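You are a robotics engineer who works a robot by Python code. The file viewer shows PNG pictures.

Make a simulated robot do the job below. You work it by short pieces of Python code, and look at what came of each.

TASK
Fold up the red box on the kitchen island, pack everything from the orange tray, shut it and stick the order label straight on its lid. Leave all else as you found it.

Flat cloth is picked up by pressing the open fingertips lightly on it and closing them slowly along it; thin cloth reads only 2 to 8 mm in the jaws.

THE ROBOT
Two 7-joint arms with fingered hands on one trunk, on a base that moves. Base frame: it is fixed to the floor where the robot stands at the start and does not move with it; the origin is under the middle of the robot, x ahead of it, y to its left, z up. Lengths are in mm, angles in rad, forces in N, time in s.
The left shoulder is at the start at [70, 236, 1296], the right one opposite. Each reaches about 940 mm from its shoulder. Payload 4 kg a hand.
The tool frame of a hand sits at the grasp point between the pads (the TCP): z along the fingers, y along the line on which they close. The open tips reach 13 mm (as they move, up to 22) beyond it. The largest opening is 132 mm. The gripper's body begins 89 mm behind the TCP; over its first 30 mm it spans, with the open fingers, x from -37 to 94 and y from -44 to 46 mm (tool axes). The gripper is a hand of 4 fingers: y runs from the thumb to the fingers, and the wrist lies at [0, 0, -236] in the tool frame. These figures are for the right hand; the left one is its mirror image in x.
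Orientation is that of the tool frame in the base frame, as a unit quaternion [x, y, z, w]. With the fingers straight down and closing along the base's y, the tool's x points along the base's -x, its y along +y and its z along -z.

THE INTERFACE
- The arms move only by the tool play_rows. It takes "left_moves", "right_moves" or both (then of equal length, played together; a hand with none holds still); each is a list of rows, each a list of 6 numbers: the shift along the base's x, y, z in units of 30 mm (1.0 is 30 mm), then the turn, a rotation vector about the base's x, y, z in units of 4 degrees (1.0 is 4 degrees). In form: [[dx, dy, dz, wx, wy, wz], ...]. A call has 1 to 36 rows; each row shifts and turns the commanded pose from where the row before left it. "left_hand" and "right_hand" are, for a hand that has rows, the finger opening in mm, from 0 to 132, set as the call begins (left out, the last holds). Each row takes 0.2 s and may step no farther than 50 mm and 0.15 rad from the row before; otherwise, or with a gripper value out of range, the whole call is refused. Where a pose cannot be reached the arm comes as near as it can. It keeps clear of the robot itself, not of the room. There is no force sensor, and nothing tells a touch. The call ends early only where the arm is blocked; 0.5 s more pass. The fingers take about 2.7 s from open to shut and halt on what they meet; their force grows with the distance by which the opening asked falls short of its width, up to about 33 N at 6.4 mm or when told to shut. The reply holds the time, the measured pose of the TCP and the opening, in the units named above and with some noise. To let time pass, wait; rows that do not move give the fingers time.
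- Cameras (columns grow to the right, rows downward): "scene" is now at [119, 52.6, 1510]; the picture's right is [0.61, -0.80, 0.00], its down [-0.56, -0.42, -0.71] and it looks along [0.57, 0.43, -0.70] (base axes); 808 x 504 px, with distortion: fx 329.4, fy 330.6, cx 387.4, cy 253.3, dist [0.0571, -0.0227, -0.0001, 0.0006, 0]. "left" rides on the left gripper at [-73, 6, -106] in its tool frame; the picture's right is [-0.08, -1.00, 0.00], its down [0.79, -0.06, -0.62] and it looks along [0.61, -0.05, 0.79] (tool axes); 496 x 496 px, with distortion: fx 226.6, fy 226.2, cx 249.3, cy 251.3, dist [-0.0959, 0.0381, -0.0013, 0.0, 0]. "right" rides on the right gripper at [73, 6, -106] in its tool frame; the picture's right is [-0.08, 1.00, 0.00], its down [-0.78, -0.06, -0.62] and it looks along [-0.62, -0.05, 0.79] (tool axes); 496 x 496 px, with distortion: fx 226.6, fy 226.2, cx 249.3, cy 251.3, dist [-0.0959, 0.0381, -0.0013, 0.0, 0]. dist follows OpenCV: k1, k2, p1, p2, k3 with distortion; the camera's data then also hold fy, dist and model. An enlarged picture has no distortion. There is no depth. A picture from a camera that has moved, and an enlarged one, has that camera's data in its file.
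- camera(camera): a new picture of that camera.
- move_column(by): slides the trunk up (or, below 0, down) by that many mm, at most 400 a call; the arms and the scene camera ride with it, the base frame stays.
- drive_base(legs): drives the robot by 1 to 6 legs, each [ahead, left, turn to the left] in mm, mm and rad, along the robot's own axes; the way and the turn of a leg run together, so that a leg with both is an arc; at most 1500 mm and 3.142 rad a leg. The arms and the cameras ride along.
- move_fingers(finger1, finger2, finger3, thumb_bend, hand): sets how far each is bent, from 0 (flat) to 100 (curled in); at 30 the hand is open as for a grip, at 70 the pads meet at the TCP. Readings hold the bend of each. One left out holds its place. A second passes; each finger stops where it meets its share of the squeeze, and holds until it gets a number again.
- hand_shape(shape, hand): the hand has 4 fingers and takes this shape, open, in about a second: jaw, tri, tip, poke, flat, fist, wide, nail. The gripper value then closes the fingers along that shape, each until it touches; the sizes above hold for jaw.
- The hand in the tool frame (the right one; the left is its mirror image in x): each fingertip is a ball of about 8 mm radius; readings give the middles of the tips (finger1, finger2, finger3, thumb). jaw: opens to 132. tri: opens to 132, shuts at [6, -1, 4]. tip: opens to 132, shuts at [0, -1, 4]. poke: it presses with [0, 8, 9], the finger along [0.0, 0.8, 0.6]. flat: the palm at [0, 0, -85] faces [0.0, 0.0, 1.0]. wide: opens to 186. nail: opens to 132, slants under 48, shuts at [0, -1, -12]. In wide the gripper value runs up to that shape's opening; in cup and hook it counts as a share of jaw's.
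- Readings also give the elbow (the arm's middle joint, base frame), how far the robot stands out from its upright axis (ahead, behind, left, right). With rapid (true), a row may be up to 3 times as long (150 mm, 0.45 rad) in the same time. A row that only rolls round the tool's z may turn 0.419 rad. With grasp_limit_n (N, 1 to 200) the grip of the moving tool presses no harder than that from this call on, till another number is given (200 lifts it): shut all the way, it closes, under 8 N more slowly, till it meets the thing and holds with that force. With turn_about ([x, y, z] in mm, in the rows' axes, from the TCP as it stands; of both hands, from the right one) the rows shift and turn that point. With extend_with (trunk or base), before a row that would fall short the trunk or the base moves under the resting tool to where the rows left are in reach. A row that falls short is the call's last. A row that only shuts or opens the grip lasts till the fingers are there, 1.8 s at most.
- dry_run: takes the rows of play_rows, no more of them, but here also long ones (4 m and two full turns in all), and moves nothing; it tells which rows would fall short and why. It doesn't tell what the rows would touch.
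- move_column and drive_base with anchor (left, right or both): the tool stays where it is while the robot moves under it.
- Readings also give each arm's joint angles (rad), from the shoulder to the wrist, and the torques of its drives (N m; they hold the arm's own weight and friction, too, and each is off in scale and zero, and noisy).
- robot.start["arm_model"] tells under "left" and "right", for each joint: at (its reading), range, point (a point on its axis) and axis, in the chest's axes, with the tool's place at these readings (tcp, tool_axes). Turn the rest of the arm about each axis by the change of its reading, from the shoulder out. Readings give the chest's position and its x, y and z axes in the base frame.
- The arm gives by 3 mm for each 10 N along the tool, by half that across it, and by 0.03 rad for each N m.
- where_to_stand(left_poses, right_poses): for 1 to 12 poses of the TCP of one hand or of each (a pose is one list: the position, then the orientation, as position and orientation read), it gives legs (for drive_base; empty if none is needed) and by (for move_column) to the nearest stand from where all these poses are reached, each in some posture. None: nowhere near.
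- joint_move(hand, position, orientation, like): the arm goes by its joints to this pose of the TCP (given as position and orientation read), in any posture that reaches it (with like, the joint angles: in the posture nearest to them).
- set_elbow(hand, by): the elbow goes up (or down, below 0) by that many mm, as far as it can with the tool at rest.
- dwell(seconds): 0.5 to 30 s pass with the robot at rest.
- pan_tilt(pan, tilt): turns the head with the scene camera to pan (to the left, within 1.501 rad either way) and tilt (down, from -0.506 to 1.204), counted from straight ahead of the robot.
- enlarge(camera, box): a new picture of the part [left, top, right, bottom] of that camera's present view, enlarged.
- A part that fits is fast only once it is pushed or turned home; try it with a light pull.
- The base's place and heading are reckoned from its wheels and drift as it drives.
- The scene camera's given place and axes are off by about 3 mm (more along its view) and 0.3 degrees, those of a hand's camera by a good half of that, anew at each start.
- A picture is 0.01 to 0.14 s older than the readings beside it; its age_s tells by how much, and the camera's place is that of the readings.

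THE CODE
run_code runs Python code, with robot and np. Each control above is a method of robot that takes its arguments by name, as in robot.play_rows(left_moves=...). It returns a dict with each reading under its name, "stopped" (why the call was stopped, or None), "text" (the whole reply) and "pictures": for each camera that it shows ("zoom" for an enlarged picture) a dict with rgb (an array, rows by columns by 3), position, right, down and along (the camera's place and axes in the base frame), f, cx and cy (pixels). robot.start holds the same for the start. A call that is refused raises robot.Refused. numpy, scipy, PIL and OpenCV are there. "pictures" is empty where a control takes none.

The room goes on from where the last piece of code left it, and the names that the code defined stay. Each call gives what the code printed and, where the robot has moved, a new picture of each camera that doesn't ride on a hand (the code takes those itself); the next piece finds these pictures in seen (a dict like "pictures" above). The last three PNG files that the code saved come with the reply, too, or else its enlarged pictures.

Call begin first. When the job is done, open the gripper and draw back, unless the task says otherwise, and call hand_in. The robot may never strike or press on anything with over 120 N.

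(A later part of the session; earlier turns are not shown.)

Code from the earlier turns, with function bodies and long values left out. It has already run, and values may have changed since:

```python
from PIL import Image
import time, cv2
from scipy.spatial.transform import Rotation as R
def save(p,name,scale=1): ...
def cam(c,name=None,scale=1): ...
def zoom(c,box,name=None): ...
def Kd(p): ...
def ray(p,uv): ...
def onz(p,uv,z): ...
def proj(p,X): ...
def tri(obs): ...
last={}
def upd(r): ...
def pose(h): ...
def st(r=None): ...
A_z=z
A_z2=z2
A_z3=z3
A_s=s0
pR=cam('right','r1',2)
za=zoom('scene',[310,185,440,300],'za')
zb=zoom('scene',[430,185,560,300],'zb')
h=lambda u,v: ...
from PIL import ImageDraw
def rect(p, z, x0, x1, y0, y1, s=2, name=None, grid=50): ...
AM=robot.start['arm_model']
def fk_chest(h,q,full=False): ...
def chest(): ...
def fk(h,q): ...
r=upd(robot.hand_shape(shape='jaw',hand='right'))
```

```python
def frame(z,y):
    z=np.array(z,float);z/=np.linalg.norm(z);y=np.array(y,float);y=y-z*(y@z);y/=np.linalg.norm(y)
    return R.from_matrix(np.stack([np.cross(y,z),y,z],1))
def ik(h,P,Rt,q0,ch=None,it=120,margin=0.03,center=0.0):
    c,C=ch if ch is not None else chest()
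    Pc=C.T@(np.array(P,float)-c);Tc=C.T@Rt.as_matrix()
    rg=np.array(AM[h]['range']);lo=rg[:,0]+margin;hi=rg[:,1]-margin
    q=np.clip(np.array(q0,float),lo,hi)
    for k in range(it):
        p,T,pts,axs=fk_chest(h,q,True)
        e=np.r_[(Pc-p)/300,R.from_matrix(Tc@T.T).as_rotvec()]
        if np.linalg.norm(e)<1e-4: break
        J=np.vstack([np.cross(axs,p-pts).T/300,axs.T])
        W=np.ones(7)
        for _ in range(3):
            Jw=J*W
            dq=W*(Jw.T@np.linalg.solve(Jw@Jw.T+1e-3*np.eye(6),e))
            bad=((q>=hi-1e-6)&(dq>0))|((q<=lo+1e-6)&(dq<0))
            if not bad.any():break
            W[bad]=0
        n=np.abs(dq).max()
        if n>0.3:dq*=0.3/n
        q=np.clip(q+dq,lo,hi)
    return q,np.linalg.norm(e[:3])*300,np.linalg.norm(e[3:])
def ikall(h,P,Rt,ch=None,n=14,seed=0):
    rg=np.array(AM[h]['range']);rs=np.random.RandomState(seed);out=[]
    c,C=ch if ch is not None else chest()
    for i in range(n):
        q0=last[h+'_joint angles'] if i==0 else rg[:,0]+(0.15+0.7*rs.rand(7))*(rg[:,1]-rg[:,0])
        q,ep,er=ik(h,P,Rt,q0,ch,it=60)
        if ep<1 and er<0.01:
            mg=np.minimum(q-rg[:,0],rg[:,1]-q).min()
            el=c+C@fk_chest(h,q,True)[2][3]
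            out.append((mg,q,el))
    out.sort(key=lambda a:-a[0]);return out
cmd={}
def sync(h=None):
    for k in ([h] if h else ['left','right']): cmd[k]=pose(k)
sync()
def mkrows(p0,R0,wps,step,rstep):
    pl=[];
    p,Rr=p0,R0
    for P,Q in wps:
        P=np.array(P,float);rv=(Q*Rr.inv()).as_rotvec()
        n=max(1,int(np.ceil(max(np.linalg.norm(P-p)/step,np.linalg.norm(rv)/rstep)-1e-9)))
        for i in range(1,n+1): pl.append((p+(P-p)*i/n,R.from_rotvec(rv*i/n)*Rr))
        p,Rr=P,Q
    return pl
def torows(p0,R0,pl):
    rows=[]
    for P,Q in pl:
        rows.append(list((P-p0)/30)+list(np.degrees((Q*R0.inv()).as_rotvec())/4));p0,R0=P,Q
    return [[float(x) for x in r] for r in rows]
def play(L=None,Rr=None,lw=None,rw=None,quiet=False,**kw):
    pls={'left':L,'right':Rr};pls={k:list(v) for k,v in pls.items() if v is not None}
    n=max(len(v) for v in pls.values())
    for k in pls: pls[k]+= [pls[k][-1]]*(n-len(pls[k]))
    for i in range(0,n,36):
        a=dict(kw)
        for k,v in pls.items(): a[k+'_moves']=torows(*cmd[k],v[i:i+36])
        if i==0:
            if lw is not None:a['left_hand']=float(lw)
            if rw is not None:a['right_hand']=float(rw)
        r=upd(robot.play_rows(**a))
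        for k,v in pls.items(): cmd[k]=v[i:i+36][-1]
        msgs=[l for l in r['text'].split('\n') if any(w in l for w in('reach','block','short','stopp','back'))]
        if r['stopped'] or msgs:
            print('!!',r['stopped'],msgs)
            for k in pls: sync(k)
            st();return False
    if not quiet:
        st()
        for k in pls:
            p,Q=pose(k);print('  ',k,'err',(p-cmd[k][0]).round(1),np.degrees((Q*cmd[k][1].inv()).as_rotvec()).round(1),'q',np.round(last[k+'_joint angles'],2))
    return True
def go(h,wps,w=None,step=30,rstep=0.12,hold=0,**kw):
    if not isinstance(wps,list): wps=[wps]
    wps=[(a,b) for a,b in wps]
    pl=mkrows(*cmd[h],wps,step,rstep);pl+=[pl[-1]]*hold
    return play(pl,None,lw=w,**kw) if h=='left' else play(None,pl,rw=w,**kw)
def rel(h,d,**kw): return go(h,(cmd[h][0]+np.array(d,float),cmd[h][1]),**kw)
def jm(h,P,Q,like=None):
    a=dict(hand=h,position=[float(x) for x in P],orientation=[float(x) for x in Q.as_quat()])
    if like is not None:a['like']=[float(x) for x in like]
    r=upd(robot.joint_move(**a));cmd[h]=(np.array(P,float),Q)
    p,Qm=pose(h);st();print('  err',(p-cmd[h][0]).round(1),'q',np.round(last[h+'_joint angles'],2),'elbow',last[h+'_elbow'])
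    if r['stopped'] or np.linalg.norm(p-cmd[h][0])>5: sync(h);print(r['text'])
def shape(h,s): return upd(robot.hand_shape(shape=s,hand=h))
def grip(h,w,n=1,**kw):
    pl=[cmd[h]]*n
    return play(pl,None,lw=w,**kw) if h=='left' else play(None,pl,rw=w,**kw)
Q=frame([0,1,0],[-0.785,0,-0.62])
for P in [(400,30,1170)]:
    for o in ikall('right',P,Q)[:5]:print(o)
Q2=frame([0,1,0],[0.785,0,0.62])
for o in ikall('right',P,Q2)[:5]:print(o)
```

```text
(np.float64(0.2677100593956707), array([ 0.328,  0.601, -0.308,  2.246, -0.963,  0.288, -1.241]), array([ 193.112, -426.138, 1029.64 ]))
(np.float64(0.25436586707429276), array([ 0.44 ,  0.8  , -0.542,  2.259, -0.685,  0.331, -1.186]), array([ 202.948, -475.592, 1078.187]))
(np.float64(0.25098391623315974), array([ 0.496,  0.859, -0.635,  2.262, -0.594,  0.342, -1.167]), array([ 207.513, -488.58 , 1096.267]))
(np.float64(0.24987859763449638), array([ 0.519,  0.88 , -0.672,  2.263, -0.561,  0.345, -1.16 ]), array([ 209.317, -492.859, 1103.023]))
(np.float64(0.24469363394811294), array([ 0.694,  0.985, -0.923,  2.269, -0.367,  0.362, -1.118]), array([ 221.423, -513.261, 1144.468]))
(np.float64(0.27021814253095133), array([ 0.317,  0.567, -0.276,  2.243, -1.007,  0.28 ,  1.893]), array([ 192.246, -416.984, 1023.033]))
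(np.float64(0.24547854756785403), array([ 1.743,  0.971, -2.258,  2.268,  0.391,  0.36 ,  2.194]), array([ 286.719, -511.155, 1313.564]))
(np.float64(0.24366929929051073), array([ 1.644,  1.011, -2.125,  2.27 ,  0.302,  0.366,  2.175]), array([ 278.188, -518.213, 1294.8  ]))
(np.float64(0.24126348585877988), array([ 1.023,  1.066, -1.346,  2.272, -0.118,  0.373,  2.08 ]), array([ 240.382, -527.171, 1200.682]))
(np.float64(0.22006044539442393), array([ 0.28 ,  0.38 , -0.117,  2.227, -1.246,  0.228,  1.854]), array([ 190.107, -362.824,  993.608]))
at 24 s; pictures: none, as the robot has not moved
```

```python
jm('right',(400,0,1190),Q,like=[1.64,1.01,-2.12,2.26,0.3,0.366,-0.96])
shp={}
def snap_hand(tag):
    p0=cam('scene');c=proj(p0,pose('right')[0]+pose('right')[1].apply([0,0,-60]))[0]
    zz=zoom('scene',[c[0]-110,c[1]-110,c[0]+110,c[1]+110])
    # rectify in tool frame at x=0 plane
    P,Qm=pose('right');s=1.6
    ys=120-(np.arange(int(240*s))+.5)/s;zs=-170+(np.arange(int(220*s))+.5)/s
    G=np.stack([np.zeros(len(ys)*len(zs)),np.tile(ys,len(zs)),np.repeat(zs,len(ys))],1)
    uv=proj(zz,P+Qm.apply(G)).reshape(len(zs),len(ys),2).astype('f4')
    im=Image.fromarray(cv2.remap(zz['rgb'],uv[...,0],uv[...,1],cv2.INTER_CUBIC));d=ImageDraw.Draw(im)
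    for y in range(-100,101,20):
        for z_ in range(-160,41,20):
            u,v=(120-y)*s,(z_+170)*s;d.ellipse([u-1,v-1,u+1,v+1],fill=(0,255,255) if (y and z_) else (255,0,0))
    d.text((3,3),tag,fill=(255,255,0));shp[tag]=im
    print(tag,last['right_fingertips'],last['right_bend'],last['right_grip_width'])
    return im
def sheet(ims,name,nc=3):
    w,h_=ims[0].size;nr=(len(ims)+nc-1)//nc;S=Image.new('RGB',(w*nc,h_*nr))
    for i,im in enumerate(ims):S.paste(im,((i%nc)*w,(i//nc)*h_))
    S.save(name+'.png')
ims=[]
for w in(132,60,0): grip('right',w,quiet=True);upd(robot.dwell(seconds=1));ims.append(snap_hand('jaw%d'%w))
for s_ in['wide','flat','poke']:
    shape('right',s_);upd(robot.dwell(seconds=2));ims.append(snap_hand(s_))
sheet(ims,'sh1');ims=[]
shape('right','nail')
for w in(132,48,25,0): grip('right',w,quiet=True);upd(robot.dwell(seconds=1));ims.append(snap_hand('nail%d'%w))
shape('right','tip');grip('right',0,quiet=True);upd(robot.dwell(seconds=1));ims.append(snap_hand('tip0'))
shape('right','fist');upd(robot.dwell(seconds=2));ims.append(snap_hand('fist'))
sheet(ims,'sh2')
```

```text
t=27.8 stopped=None
 left p=[359.2, 428.0, 1151.0] y=[-0.  1. -0.] z=[-0. -0. -1.] w=131.8 jaw
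 right p=[400.7, -0.0, 1189.8] y=[-0.78  0.   -0.62] z=[0. 1. 0.] w=131.9 jaw
  err [ 0.7 -0.  -0.2] q [ 1.65  1.15 -2.04  2.31  0.21  0.44 -0.94] elbow [241.5, -539.8, 1294.7]
jaw132 [[23.2, 74.1, 4.6], [-0.7, 73.7, 4.6], [-23.9, 74.5, 4.9], [-0.2, -76.0, 3.8]] [30.0, 30.0, 30.0, 30.0] 131.9
jaw60 [[22.8, 37.9, 4.7], [0.7, 38.0, 4.6], [-22.7, 38.1, 4.3], [0.0, -39.0, 2.3]] [52.0, 52.0, 52.0, 52.0] 59.5
jaw0 [[23.6, -10.7, -2.0], [0.3, 10.3, 6.9], [-22.9, -11.0, -2.0], [-0.2, 3.2, -1.8]] [79.0, 67.0, 79.0, 75.0] 0.1
wide [[22.7, 101.9, -12.9], [-0.1, 102.3, -13.5], [-22.8, 102.2, -13.9], [0.2, -102.8, -16.3]] [2.0, 2.0, 2.0, 0.0] 186.0
flat [[22.4, 8.5, 13.3], [-0.1, 33.6, 16.6], [-23.1, 8.7, 13.9], [0.0, 23.4, 0.7]] [64.0, 50.0, 64.0, 19.0] 0.0
poke [[23.4, 10.6, -33.0], [0.5, 11.1, -32.8], [-23.6, 10.7, -32.6], [0.3, -0.1, 4.1]] [81.0, 81.0, 81.0, 34.0] 0.0
nail132 [[23.3, 101.2, -12.0], [0.1, 72.3, 5.4], [-22.9, 103.4, -11.9], [-0.2, -76.1, 3.4]] [1.0, 30.0, 0.0, 30.0] 131.4
nail48 [[23.3, 101.2, -12.0], [0.0, 32.1, -10.6], [-23.1, 99.5, -8.7], [0.4, -33.7, -12.5]] [1.0, 59.0, 4.0, 42.0] 48.4
nail25 [[23.3, 101.2, -12.0], [0.4, 20.5, -11.7], [-23.9, 103.1, -12.9], [0.7, -22.3, -12.1]] [1.0, 68.0, 1.0, 51.0] 25.0
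nail0 [[23.1, 86.1, -0.1], [0.1, 3.1, -11.1], [-22.9, 81.5, 1.9], [0.0, -8.7, -14.6]] [16.0, 77.0, 23.0, 90.0] 0.1
tip0 [[23.6, 86.5, -0.3], [0.6, 4.0, 5.1], [-22.9, 89.3, -1.7], [0.4, -6.8, 3.0]] [16.0, 72.0, 14.0, 71.0] 0.0
fist [[23.4, -39.1, -99.2], [0.3, -2.5, 5.7], [-22.9, -39.2, -103.1], [-1.1, -12.9, -0.4]] [100.0, 74.0, 100.0, 38.0] 0.0
at 70 s; pictures: scene, sh1.png, sh2.png
```

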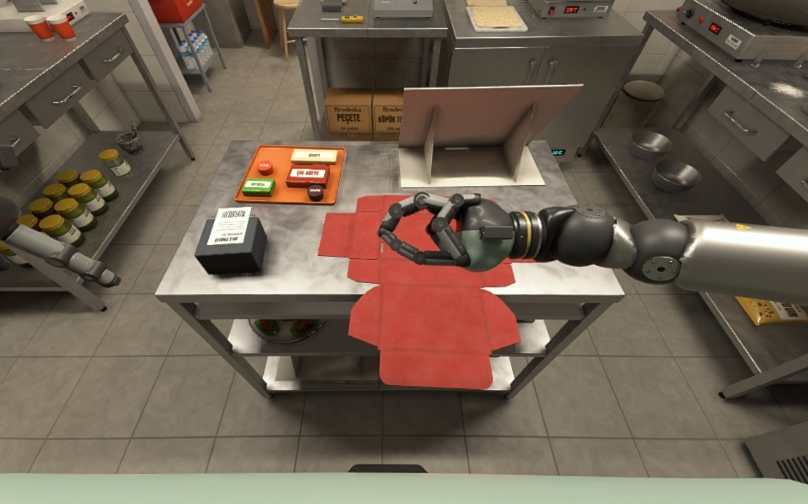

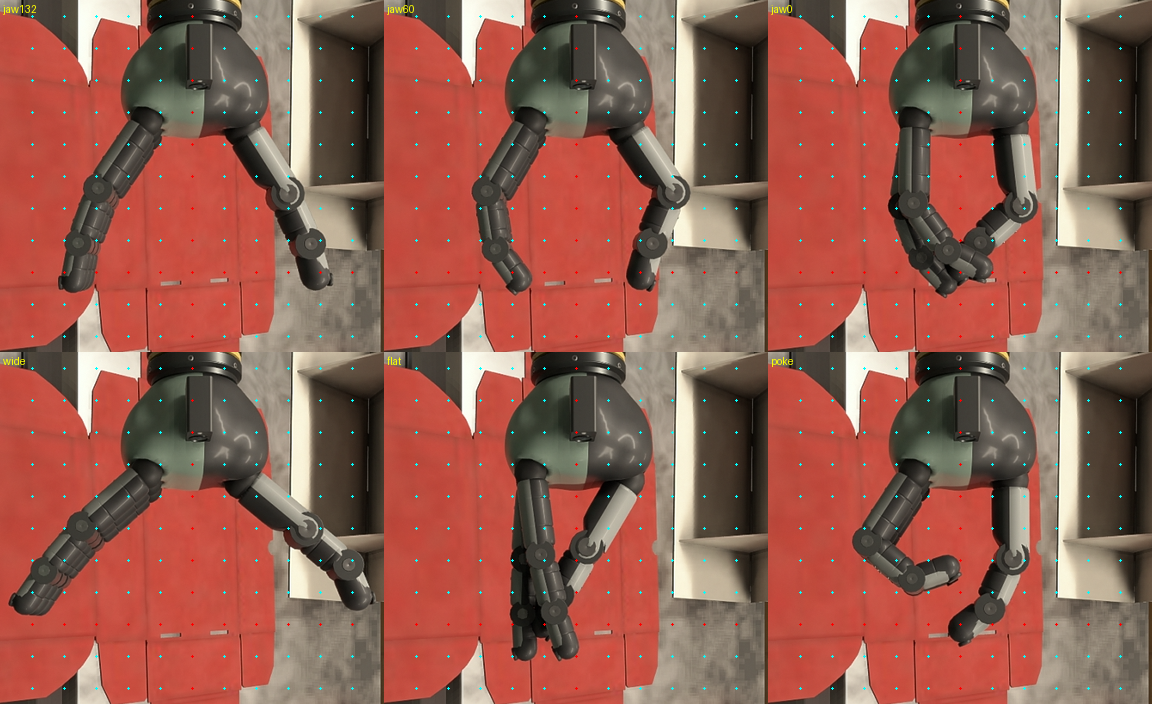

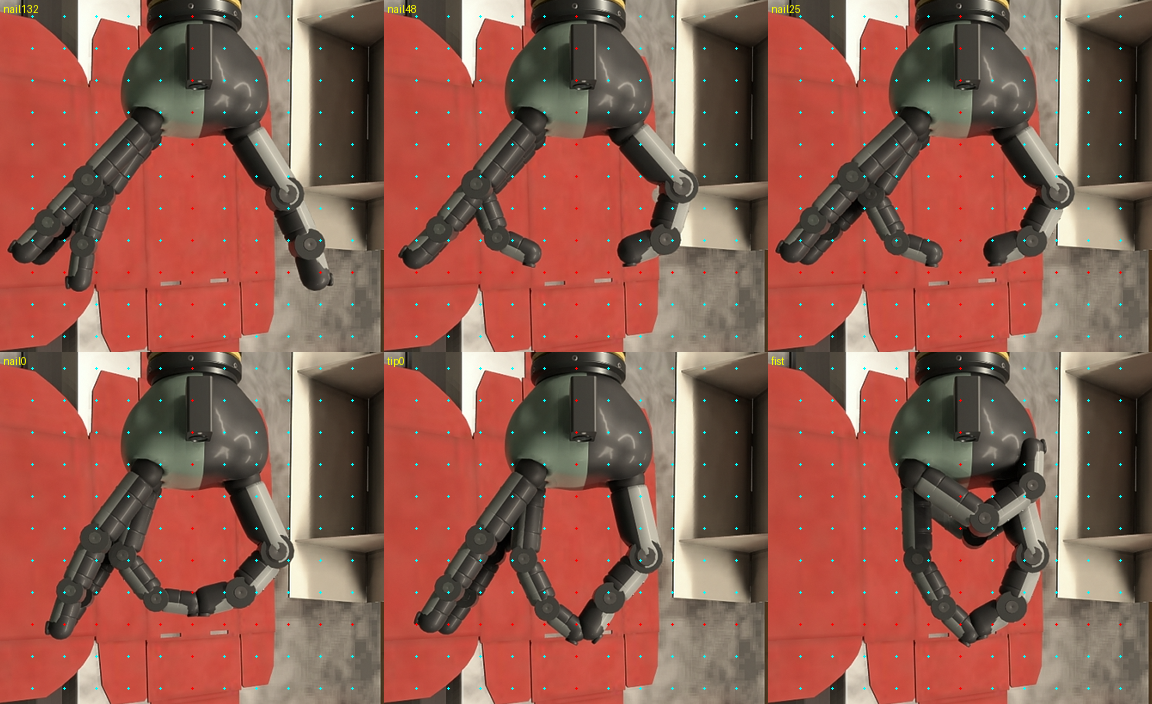

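```python
shape('right','jaw');grip('right',132,quiet=True);upd(robot.dwell(seconds=2));print(last['right_fingertips'])
def snap_tip(tag,c_tool,half=50,s=5):
    P,Qm=pose('right');p0=cam('scene');c=proj(p0,P+Qm.apply([0,*c_tool]))[0]
    zz=zoom('scene',[c[0]-55,c[1]-45,c[0]+55,c[1]+45])
    n=int(2*half*s)
    ys=c_tool[0]+half-(np.arange(n)+.5)/s;zs=c_tool[1]-half+(np.arange(n)+.5)/s
    G=np.stack([np.zeros(n*n),np.tile(ys,n),np.repeat(zs,n)],1)
    uv=proj(zz,P+Qm.apply(G)).reshape(n,n,2).astype('f4')
    rgb=(255*(zz['rgb']/255.)**0.6).astype('u1')
    im=Image.fromarray(cv2.remap(rgb,uv[...,0],uv[...,1],cv2.INTER_CUBIC));d=ImageDraw.Draw(im)
    for y in range(-120,121,10):
        for z_ in range(-160,61,10):
            u,v=(c_tool[0]+half-y)*s,(z_-c_tool[1]+half)*s;d.ellipse([u-1,v-1,u+1,v+1],fill=(0,255,255) if (y and z_) else (255,0,0))
    for t in last['right_fingertips']:
        u,v=(c_tool[0]+half-t[1])*s,(t[2]-c_tool[1]+half)*s;d.ellipse([u-8*s,v-8*s,u+8*s,v+8*s],outline=(255,255,0))
    d.text((3,3),tag,fill=(255,255,0));print(tag,last['right_fingertips']);return im
ims=[snap_tip('jaw132 f',(70,-20)),snap_tip('jaw132 t',(-70,-20))]
shape('right','nail');grip('right',40,quiet=True);upd(robot.dwell(seconds=1));ims.append(snap_tip('nail40',(0,-20)))
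grip('right',132,quiet=True);shape('right','jaw');grip('right',20,quiet=True);upd(robot.dwell(seconds=1));ims.append(snap_tip('jaw20',(0,-20)))
sheet(ims,'sh3',2)
grip('right',132,quiet=True)
```

```text
[[23.3, 73.9, 4.2], [-0.7, 74.3, 5.2], [-23.1, 73.9, 5.3], [0.5, -76.2, 3.9]]
jaw132 f [[23.3, 73.9, 4.2], [-0.7, 74.3, 5.2], [-23.1, 73.9, 5.3], [0.5, -76.2, 3.9]]
jaw132 t [[23.3, 73.9, 4.2], [-0.7, 74.3, 5.2], [-23.1, 73.9, 5.3], [0.5, -76.2, 3.9]]
nail40 [[24.0, 99.5, -9.8], [-0.3, 27.8, -12.1], [-22.6, 101.1, -9.8], [0.3, -29.6, -12.0]]
jaw20 [[22.8, 16.9, 5.2], [-0.3, 18.2, 5.4], [-22.8, 18.7, 5.1], [-0.5, -19.6, 2.9]]
at 87 s; pictures: scene, sh3.png
```

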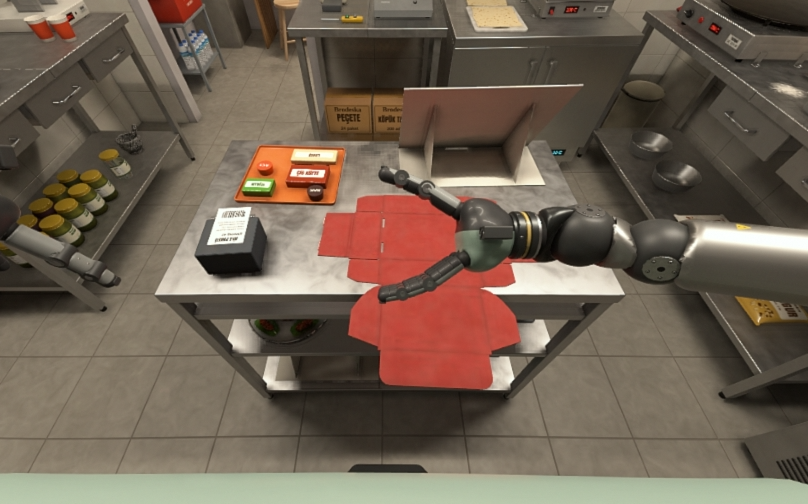

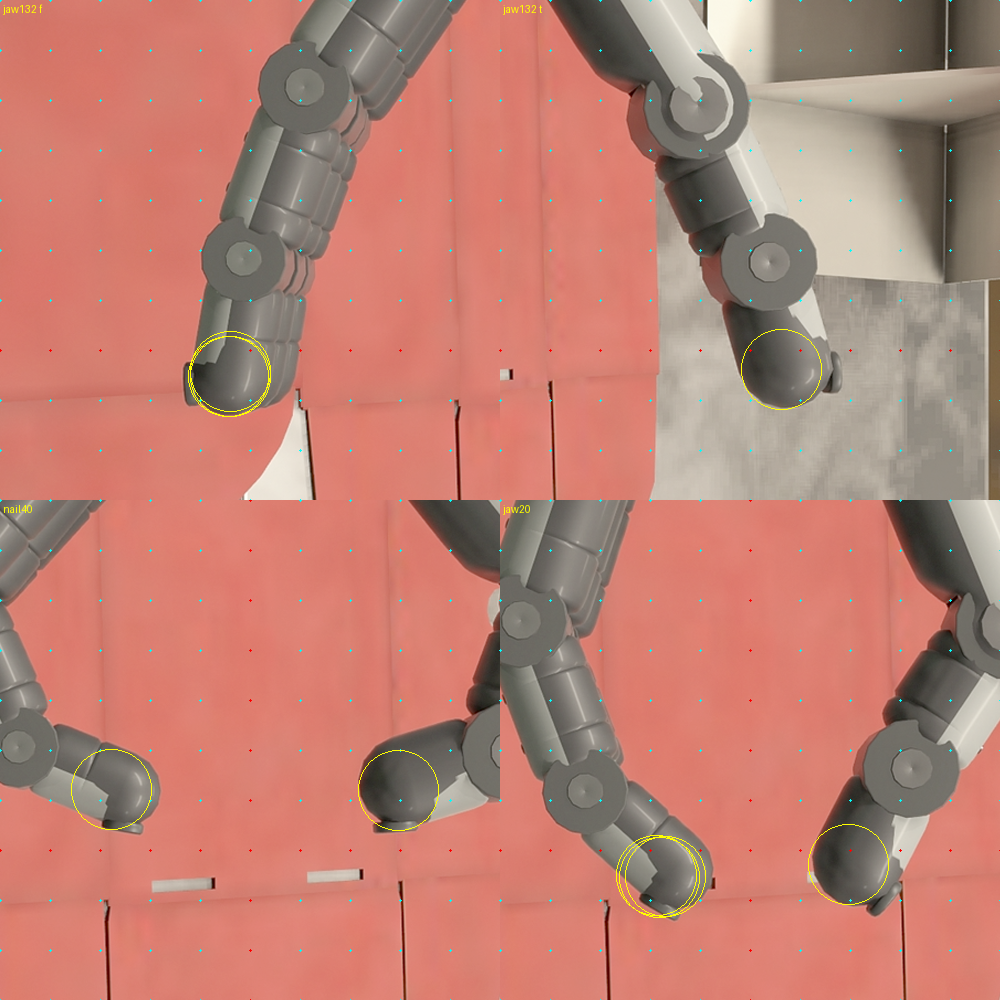

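```python
DOWN=frame([0,0,-1],[0,1,0])
for o in ikall('right',(330,-450,1190),DOWN)[:4]:print(o)
jm('right',(330,-450,1190),DOWN,like=[0.108,2.192,-0.045,2.215,1.29,0.581,2.435])
print(last['stands out'])
r=upd(robot.pan_tilt(pan=0,tilt=0.6))
```

```text
(np.float64(0.11180044608364398), array([ 2.639, -0.29 ,  1.93 ,  2.227,  0.861,  0.782,  1.099]), array([ 242.643, -166.852, 1589.329]))
(np.float64(0.04770850854419484), array([ 0.273,  2.209, -0.013,  2.188, -1.418,  0.665,  0.575]), array([  43.483, -516.971, 1502.251]))
(np.float64(0.03664641155763659), array([ 2.93 , -0.142,  2.25 ,  2.245,  0.379,  0.834,  0.984]), array([ 160.781, -213.13 , 1630.861]))
(np.float64(0.030157425498358315), array([ 0.272,  2.195, -0.002,  2.186, -1.436,  0.66 ,  0.572]), array([  44.558, -519.523, 1498.89 ]))
t=90.2 stopped=None
 left p=[359.1, 428.1, 1151.0] y=[ 0.  1. -0.] z=[-0. -0. -1.] w=131.8 jaw
 right p=[329.0, -450.7, 1189.3] y=[ 0.  1. -0.] z=[-0. -0. -1.] w=132.2 jaw
  err [-1.  -0.7 -0.7] q [ 0.24  2.55 -0.26  2.23 -0.95  0.77  0.65] elbow [31.3, -435.4, 1577.0]
[460.0, 288.0, 603.0, 538.0]
at 91 s; pictures: scene
```

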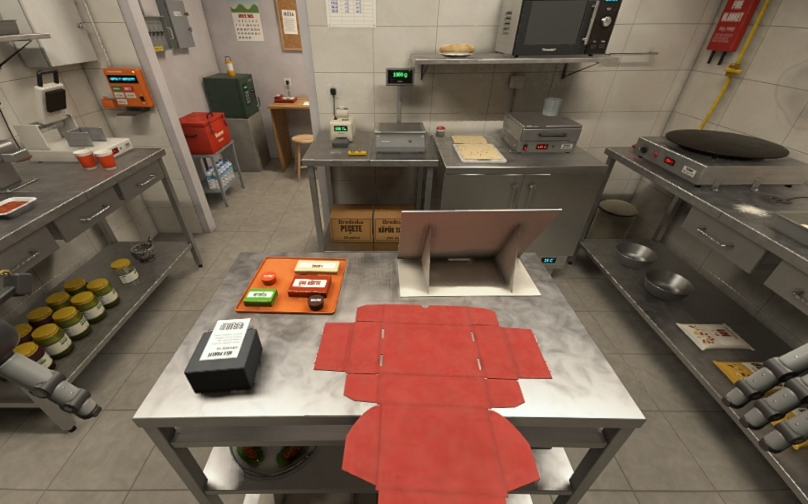

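```python
upd(robot.move_column(by=-300));r=upd(robot.move_column(by=-190));st();upd(robot.pan_tilt(pan=0,tilt=0.3));sync()
B_s=cam('scene');print(B_s['position'])
def zoomat(c,X,half,name=None,p=None,asp=0.62):
    p=p or cam(c);uv=proj(p,X)[0];H,W=p['rgb'].shape[:2]
    hw=half;hh=half*(asp if c=='scene' else 1)
    u=np.clip(uv[0],hw,W-hw);v=np.clip(uv[1],hh,H-hh)
    return zoom(c,[u-hw,v-hh,u+hw,v+hh],name)
B1=zoomat('scene',(660,100,867),85,'b1');B2=zoomat('scene',(660,-300,867),85,'b2');B3=zoomat('scene',(750,330,900),110,'b3')
```

```text
t=98.4 stopped=None
 left p=[360.5, 428.4, 661.1] y=[-0.  1. -0.] z=[-0. -0. -1.] w=131.8 jaw
 right p=[329.4, -450.0, 701.4] y=[ 0.  1. -0.] z=[-0. -0. -1.] w=132.2 jaw
[ 145.1    0.2 1063.9]
at 100 s; pictures: scene, b1.png, b2.png, b3.png
```

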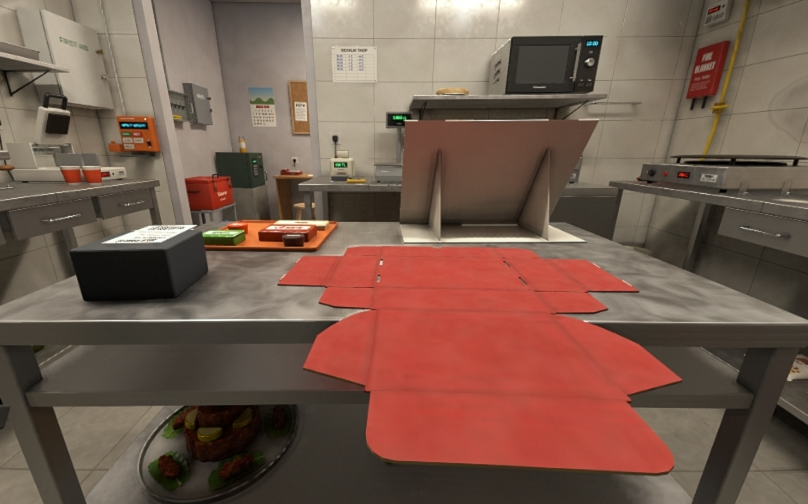

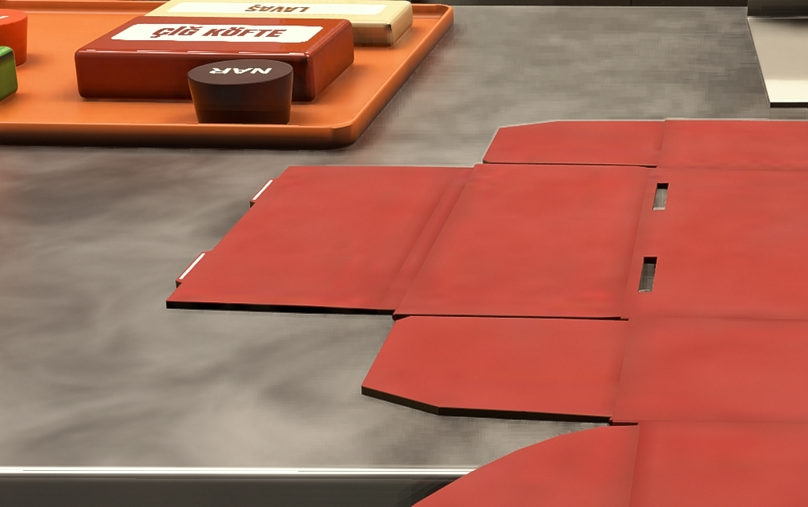

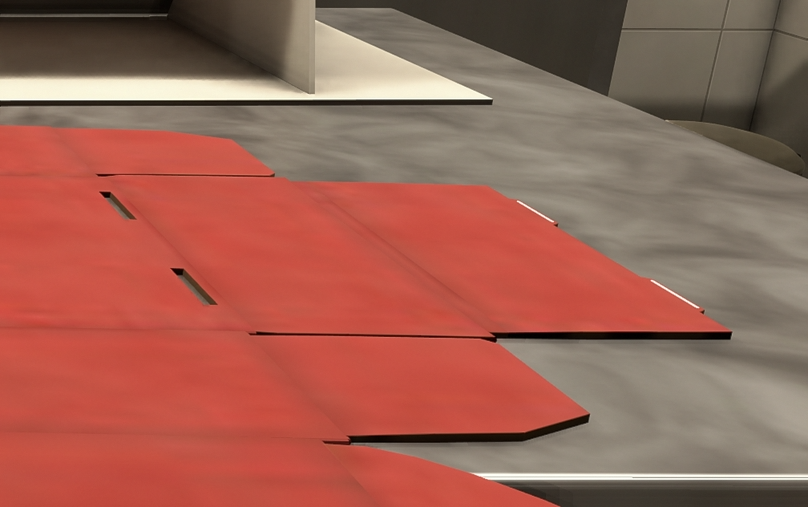

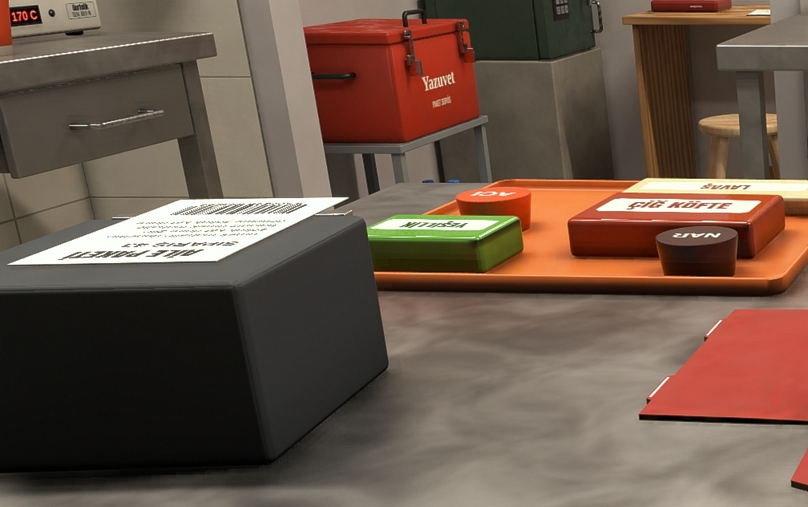

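```python
for n,o in [('LN inner',[(za,(151,310)),(B1,(166,301))]),('LF inner',[(za,(190,123)),(B1,(288,167))]),('LrollN',[(za,(287,325)),(B1,(393,315))]),('LrollF',[(za,(315,119)),(B1,(476,164))]),
 ('earLN',[(za,(281,406)),(B1,(361,387))]),('earLF2',[(za,(327,59)),(B1,(499,127))]),('frontLtop',[(za,(443,44)),(B1,(666,119))]),('slotLF',[(za,(443,148)),(B1,(663,183))]),('slotLN',[(za,(437,253)),(B1,(650,257))]),
 ('RN inner',[(zb,(618,339)),(B2,(732,332))]),('RF inner',[(zb,(558,147)),(B2,(487,186))]),('RrollN',[(zb,(479,346)),(B2,(497,338))]),('earRN',[(zb,(495,428)),(B2,(590,414))]),('slotRF',[(zb,(302,158)),(B2,(105,192))]),('slotRN',[(zb,(320,265)),(B2,(177,268))]),
 ('easel',[(A_z2,(611,437)),(B2,(492,99))]),
 ('lidL',[(A_z,(280,398)),(B_s,(365,389))]),('lidR',[(A_z,(531,405)),(B_s,(631,397))]),('dustL',[(A_z,(214,365)),(B_s,(304,366))]),('dustR',[(A_z,(594,378)),(B_s,(681,379))]),
 ('label NL',[(A_z3,(190,363)),(B3,(8,265))]),('label NR',[(A_z3,(299,357)),(B3,(220,261))]),('label FL',[(A_z3,(226,249)),(B3,(187,198))]),('label FR',[(A_z3,(326,244)),(B3,(348,197))]),('bar R',[(A_z3,(337,271)),(B3,(352,213))]),
 ('nar',[(A_z3,(528,191)),(B3,(697,235))]),('aci',[(A_z3,(368,112)),(B3,(493,194))]),('yes',[(A_z3,(350,172)),(B3,(441,224))]),('cig',[(A_z3,(503,135)),(B3,(678,205))]),('lav',[(A_z3,(525,79)),(B3,(724,187))])]:
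    X,e=tri(o);print(n,X.round(1),e)
```

```text
LN inner [623.8 170.6 865. ] [0.7, 0.7]
LF inner [770.1 166.1 864.2] [0.9, 0.9]
LrollN [614.2  94.8 864.1] [0.6, 0.6]
LrollF [773.7  88.9 864.3] [0.4, 0.4]
earLN [560.2  94.2 864.6] [0.8, 0.8]
earLF2 [827.2  85.  864.8] [0.9, 0.9]
frontLtop [842.1  10.5 864.3] [0.4, 0.4]
slotLF [749.1  10.2 864.1] [0.6, 0.6]
slotLN [665.9  13.2 864.1] [0.8, 0.8]
RN inner [ 606.8 -373.9  861.6] [0.3, 0.3]
RF inner [ 752.8 -379.7  861.4] [0.6, 0.6]
RrollN [ 601.9 -296.9  861.8] [0.2, 0.2]
earRN [ 548.5 -292.6  862.2] [0.3, 0.3]
slotRF [ 742.6 -222.1  862.4] [0.6, 0.6]
slotRN [ 658.3 -218.8  863. ] [0.8, 0.8]
easel [ 885.  -457.3  861.5] [1.1, 1.1]
lidL [386.1  19.1 865.8] [0.5, 0.5]
lidR [ 380.5 -204.6  864.7] [0.6, 0.6]
dustL [417.3  80.  866.5] [0.0, 0.0]
dustR [ 406.8 -267.9  862.7] [0.7, 0.7]
label NL [596.4 394.8 937.8] [0.9, 0.9]
label NR [603.1 319.9 937.3] [0.3, 0.3]
label FL [709.2 403.4 938.6] [0.4, 0.4]
label FR [714.7 330.  938. ] [0.5, 0.5]
bar R [687.8 314.7 936.4] [0.2, 0.2]
nar [830.2 199.8 890.1] [1.0, 1.0]
aci [940.2 363.9 890.2] [1.2, 1.2]
yes [855.1 359.3 890.5] [0.2, 0.2]
cig [906.4 232.7 890.4] [0.8, 0.8]
lav [1004.   228.   881.3] [1.4, 1.4]
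at 100 s; pictures: none, as the robot has not moved
```

```python
upd(robot.move_column(by=250));upd(robot.move_column(by=240));upd(robot.pan_tilt(pan=0,tilt=0.95));sync();st()
print('easel top',tri([(A_s,(404,89)),(B_s,(404,121))]),tri([(A_s,(584,86)),(B_s,(600,120))]))
print('gusset',tri([(A_z2,(185,432)),(B_s,(439,239))]),tri([(A_z2,(204,143)),(B_s,(440,150))]))
d2r=np.radians
def side(s,t,yaw=0,pitch=0):
    # hand comes from side s (+1 left, -1 right), tilted t deg inward, fingers on the outer/lower side
    Q=frame([0,-s*np.sin(d2r(t)),-np.cos(d2r(t))],[0,s*np.cos(d2r(t)),-np.sin(d2r(t))])
    return R.from_euler('z',yaw,degrees=True)*R.from_euler('y',-pitch,degrees=True)*Q
tests=[('right',(680,-380,880),side(-1,30)),('left',(680,-250,875),side(1,30)),('right',(680,-200,940),side(-1,60)),('right',(680,-200,940),side(-1,0)),('right',(840,-100,875),frame([0,0,-1],[1,0,0])),('left',(680,170,880),side(1,30)),('right',(680,50,875),side(-1,30))]
for bx,bz in[(130,1296),(130,1200),(180,1296),(180,1400)]:
    print(bx,bz)
    for h_,P,Q in tests:
        o=ikall(h_,P,Q,(np.array([bx,-100,bz]),np.eye(3)),n=8)
        print('  ',h_,P,(round(o[0][0],2),o[0][1].round(2),o[0][2].round()) if o else None)
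pl=cam('left','l1',2)
```

```text
t=108.1 stopped=None
 left p=[359.0, 428.1, 1149.8] y=[-0.  1. -0.] z=[-0. -0. -1.] w=131.8 jaw
 right p=[329.4, -450.3, 1189.4] y=[ 0.  1. -0.] z=[-0. -0. -1.] w=132.2 jaw
easel top (array([ 918.323,  -37.495, 1122.805]), [1.4, 1.4]) (array([ 926.123, -459.533, 1121.089]), [0.6, 0.6])
gusset (array([ 881.705, -120.943,  869.059]), [1.7, 1.7]) (array([ 954.723, -122.424, 1063.306]), [0.4, 0.4])
130 1296
   right (680, -380, 880) (np.float64(0.28), array([ 1.21,  0.96, -1.44,  1.39, -1.17,  0.31, -2.73]), array([ 409., -604., 1220.]))
   left (680, -250, 875) (np.float64(0.5), array([ 1.42,  0.1 , -1.84,  1.26, -0.77,  0.15, -1.94]), array([ 540.,  138., 1238.]))
   right (680, -200, 940) (np.float64(0.52), array([ 1.06,  0.87, -1.35,  1.51, -0.78,  0.57, -2.48]), array([ 416., -584., 1181.]))
   right (680, -200, 940) (np.float64(0.05), array([ 1.58,  0.37, -1.73,  1.51, -1.42,  0.02, -2.01]), array([ 531., -436., 1296.]))
   right (840, -100, 875) (np.float64(0.07), array([ 1.19, -0.33, -0.13,  0.18,  0.  , -1.39,  0.35]), array([ 513., -221., 1205.]))
   left (680, 170, 880) (np.float64(0.29), array([ 1.2 ,  0.95, -1.43,  1.4 , -1.16,  0.3 , -2.71]), array([ 410.,  398., 1220.]))
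   right (680, 50, 875) (np.float64(0.49), array([ 1.43,  0.09, -1.86,  1.25, -0.76,  0.16, -1.93]), array([ 541., -338., 1240.]))
130 1200
   right (680, -380, 880) (np.float64(0.13), array([ 1.35,  1.01, -1.37,  1.5 , -1.33,  0.35, -2.63]), array([ 404., -616., 1161.]))
   left (680, -250, 875) (np.float64(0.46), array([ 1.79,  0.08, -2.1 ,  1.44, -0.53,  0.34, -1.6 ]), array([ 540.,  134., 1262.]))
   right (680, -200, 940) (np.float64(0.59), array([ 1.17,  0.94, -1.25,  1.66, -0.88,  0.57, -2.33]), array([ 412., -600., 1119.]))
   right (680, -200, 940) (np.float64(0.04), array([ 1.84,  0.37, -1.82,  1.57, -1.43,  0.25, -1.95]), array([ 521., -435., 1283.]))
   right (840, -100, 875) (np.float64(0.06), array([ 1.12, -0.34, -0.21,  0.58,  0.29, -1.74,  0.11]), array([ 503., -217., 1086.]))
   left (680, 170, 880) (np.float64(0.14), array([ 1.35,  1.01, -1.37,  1.51, -1.33,  0.34, -2.62]), array([ 405.,  410., 1161.]))
   right (680, 50, 875) (np.float64(0.46), array([ 1.79,  0.07, -2.11,  1.44, -0.53,  0.34, -1.59]), array([ 540., -335., 1261.]))
180 1296
   right (680, -380, 880) (np.float64(0.32), array([ 1.09,  1.09, -1.33,  1.61, -1.15,  0.24, -2.66]), array([ 418., -631., 1215.]))
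   left (680, -250, 875) (np.float64(0.57), array([ 1.4 ,  0.17, -1.81,  1.47, -0.78,  0.01, -1.87]), array([ 588.,  161., 1231.]))
   right (680, -200, 940) (np.float64(0.56), array([ 0.95,  0.98, -1.27,  1.71, -0.76,  0.48, -2.45]), array([ 430., -609., 1175.]))
   right (680, -200, 940) (np.float64(0.03), array([ 1.57,  0.44, -1.71,  1.73, -1.44, -0.02, -1.85]), array([ 574., -458., 1293.]))
   right (840, -100, 875) (np.float64(0.12), array([ 0.81, -0.29, -0.3 ,  0.87,  0.19, -1.72,  0.23]), array([ 506., -231., 1089.]))
   left (680, 170, 880) (np.float64(0.32), array([ 1.09,  1.08, -1.33,  1.62, -1.14,  0.24, -2.65]), array([ 419.,  425., 1216.]))
   right (680, 50, 875) (np.float64(0.55), array([ 1.41,  0.15, -1.82,  1.46, -0.78,  0.02, -1.86]), array([ 589., -361., 1232.]))
180 1400
   right (680, -380, 880) (np.float64(0.2), array([ 0.96,  0.97, -1.42,  1.39, -0.98,  0.23, -2.8 ]), array([ 432., -607., 1277.]))
   left (680, -250, 875) (np.float64(0.52), array([ 1.02,  0.12, -1.52,  1.18, -0.88, -0.17, -2.3 ]), array([ 544.,  143., 1219.]))
   right (680, -200, 940) (np.float64(0.38), array([ 0.86,  0.85, -1.38,  1.47, -0.66,  0.53, -2.62]), array([ 442., -579., 1240.]))
   right (680, -200, 940) (np.float64(0.04), array([ 0.24, -0.02, -0.38,  1.72,  0.17, -1.96,  1.78]), array([ 358., -318., 1070.]))
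   right (840, -100, 875) (np.float64(0.11), array([ 0.87, -0.29, -0.25,  0.47, -0.02, -1.38,  0.4 ]), array([ 519., -230., 1211.]))
   left (680, 170, 880) (np.float64(0.21), array([ 0.96,  0.96, -1.42,  1.4 , -0.97,  0.23, -2.79]), array([ 434.,  400., 1277.]))
   right (680, 50, 875) (np.float64(0.51), array([ 1.02,  0.11, -1.53,  1.17, -0.88, -0.17, -2.3 ]), array([ 545., -344., 1219.]))
at 108 s; pictures: scene, l1.png
```

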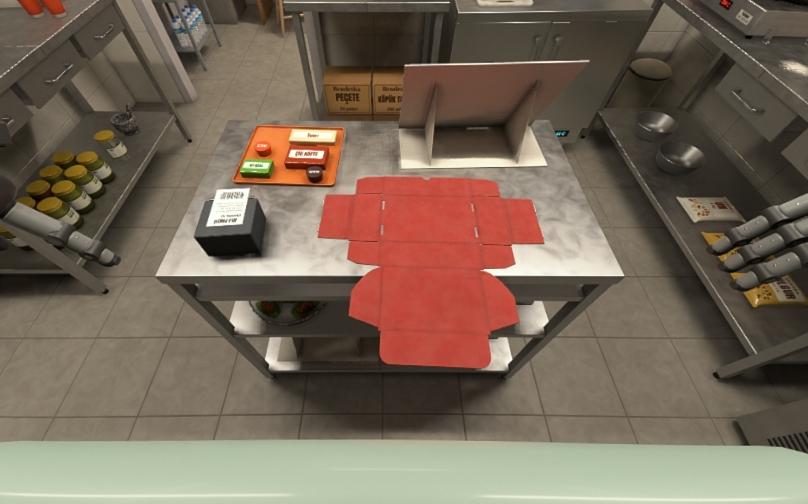

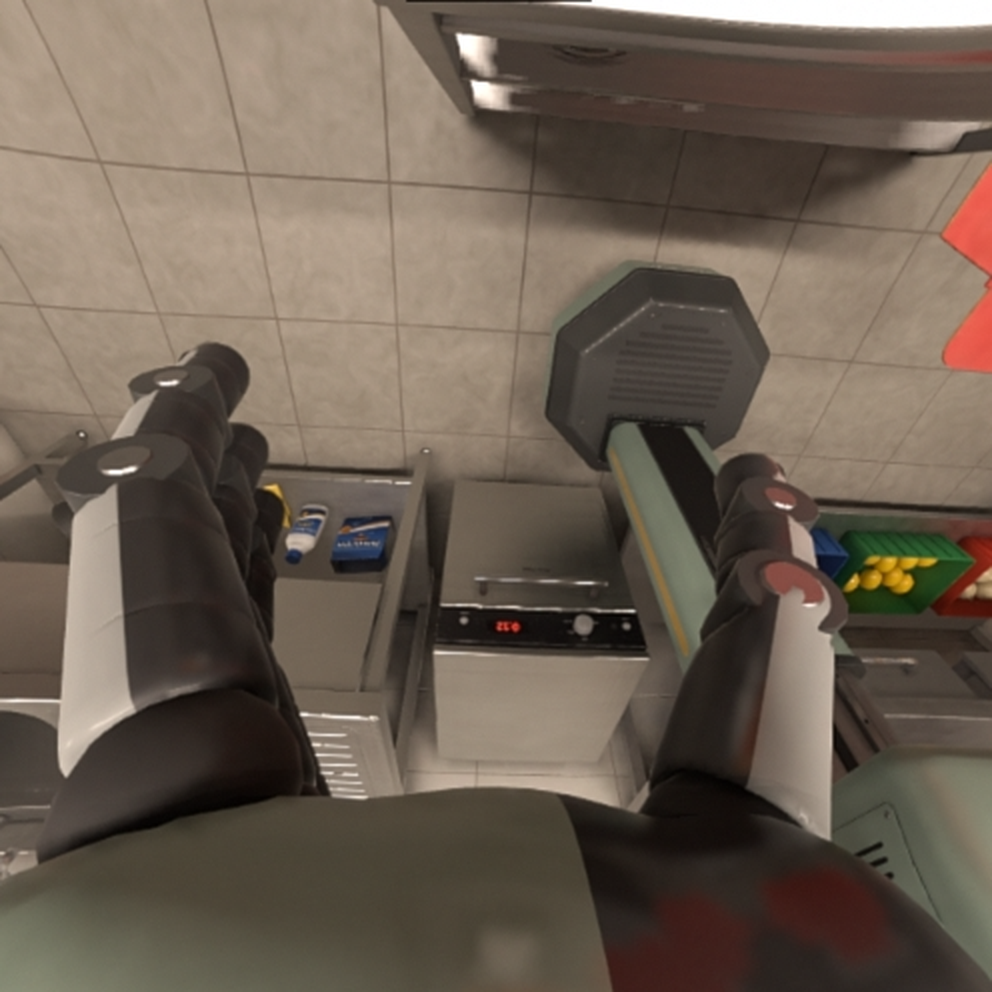

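```python
r=upd(robot.drive_base(legs=[[0,-100,0],[180,0,0]]));print(r['text']);sync()
upd(robot.pan_tilt(pan=0,tilt=1.0))
C_s=cam('scene')
C_z=zoomat('scene',(640,-100,863),190,'c1')
rect(C_z,863.3,480,900,-420,220,1.8,'top1')
```

```text
time_s: 111.1
left_position: [541.9, 328.5, 1150.8]
left_orientation: [0.001, 1.0, -0.001, -0.002]
left_grip_width: 131.8
left_shape: jaw
left_bend: [30.0, 30.0, 30.0, 30.0]
left_fingertips: [[-22.9, 73.7, 4.7], [0.0, 74.4, 4.8], [22.7, 73.9, 5.4], [-0.8, -75.8, 4.3]]
left_joint angles: [0.106, 2.196, 0.045, 2.206, -1.29, 0.586, -2.44]
left_joint torques: [8.6, 13.26, 5.97, -4.01, -0.27, -0.06, -0.02]
left_elbow: [261.5, 416.1, 1503.2]
right_position: [508.3, -550.5, 1189.2]
right_orientation: [0.002, 1.0, -0.001, -0.001]
right_grip_width: 132.2
right_shape: jaw
right_bend: [30.0, 30.0, 30.0, 28.0]
right_fingertips: [[23.2, 74.9, 6.3], [-1.1, 74.1, 5.0], [-22.3, 74.6, 4.3], [0.3, -76.5, 4.1]]
right_joint angles: [0.246, 2.552, -0.26, 2.225, -0.955, 0.771, 0.648]
right_joint torques: [5.51, 10.58, 4.93, -6.23, -0.11, 0.05, 0.01]
right_elbow: [206.5, -535.1, 1578.7]
trunk travel left (down, up): [-773.0, 167.0]
robot x, y, heading: [179.3, -100.5, -0.004]
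stands out: [461.0, 288.0, 601.0, 538.0]
chest position: [183.0, -99.2, 1294.3]
chest axes: [[1.0, -0.0027, -0.0024], [0.0027, 1.0, 0.0], [0.0024, 0.0, 1.0]]
head pan, tilt: [0.0, 0.948]
at 112 s; pictures: scene, c1.png, top1.png
```

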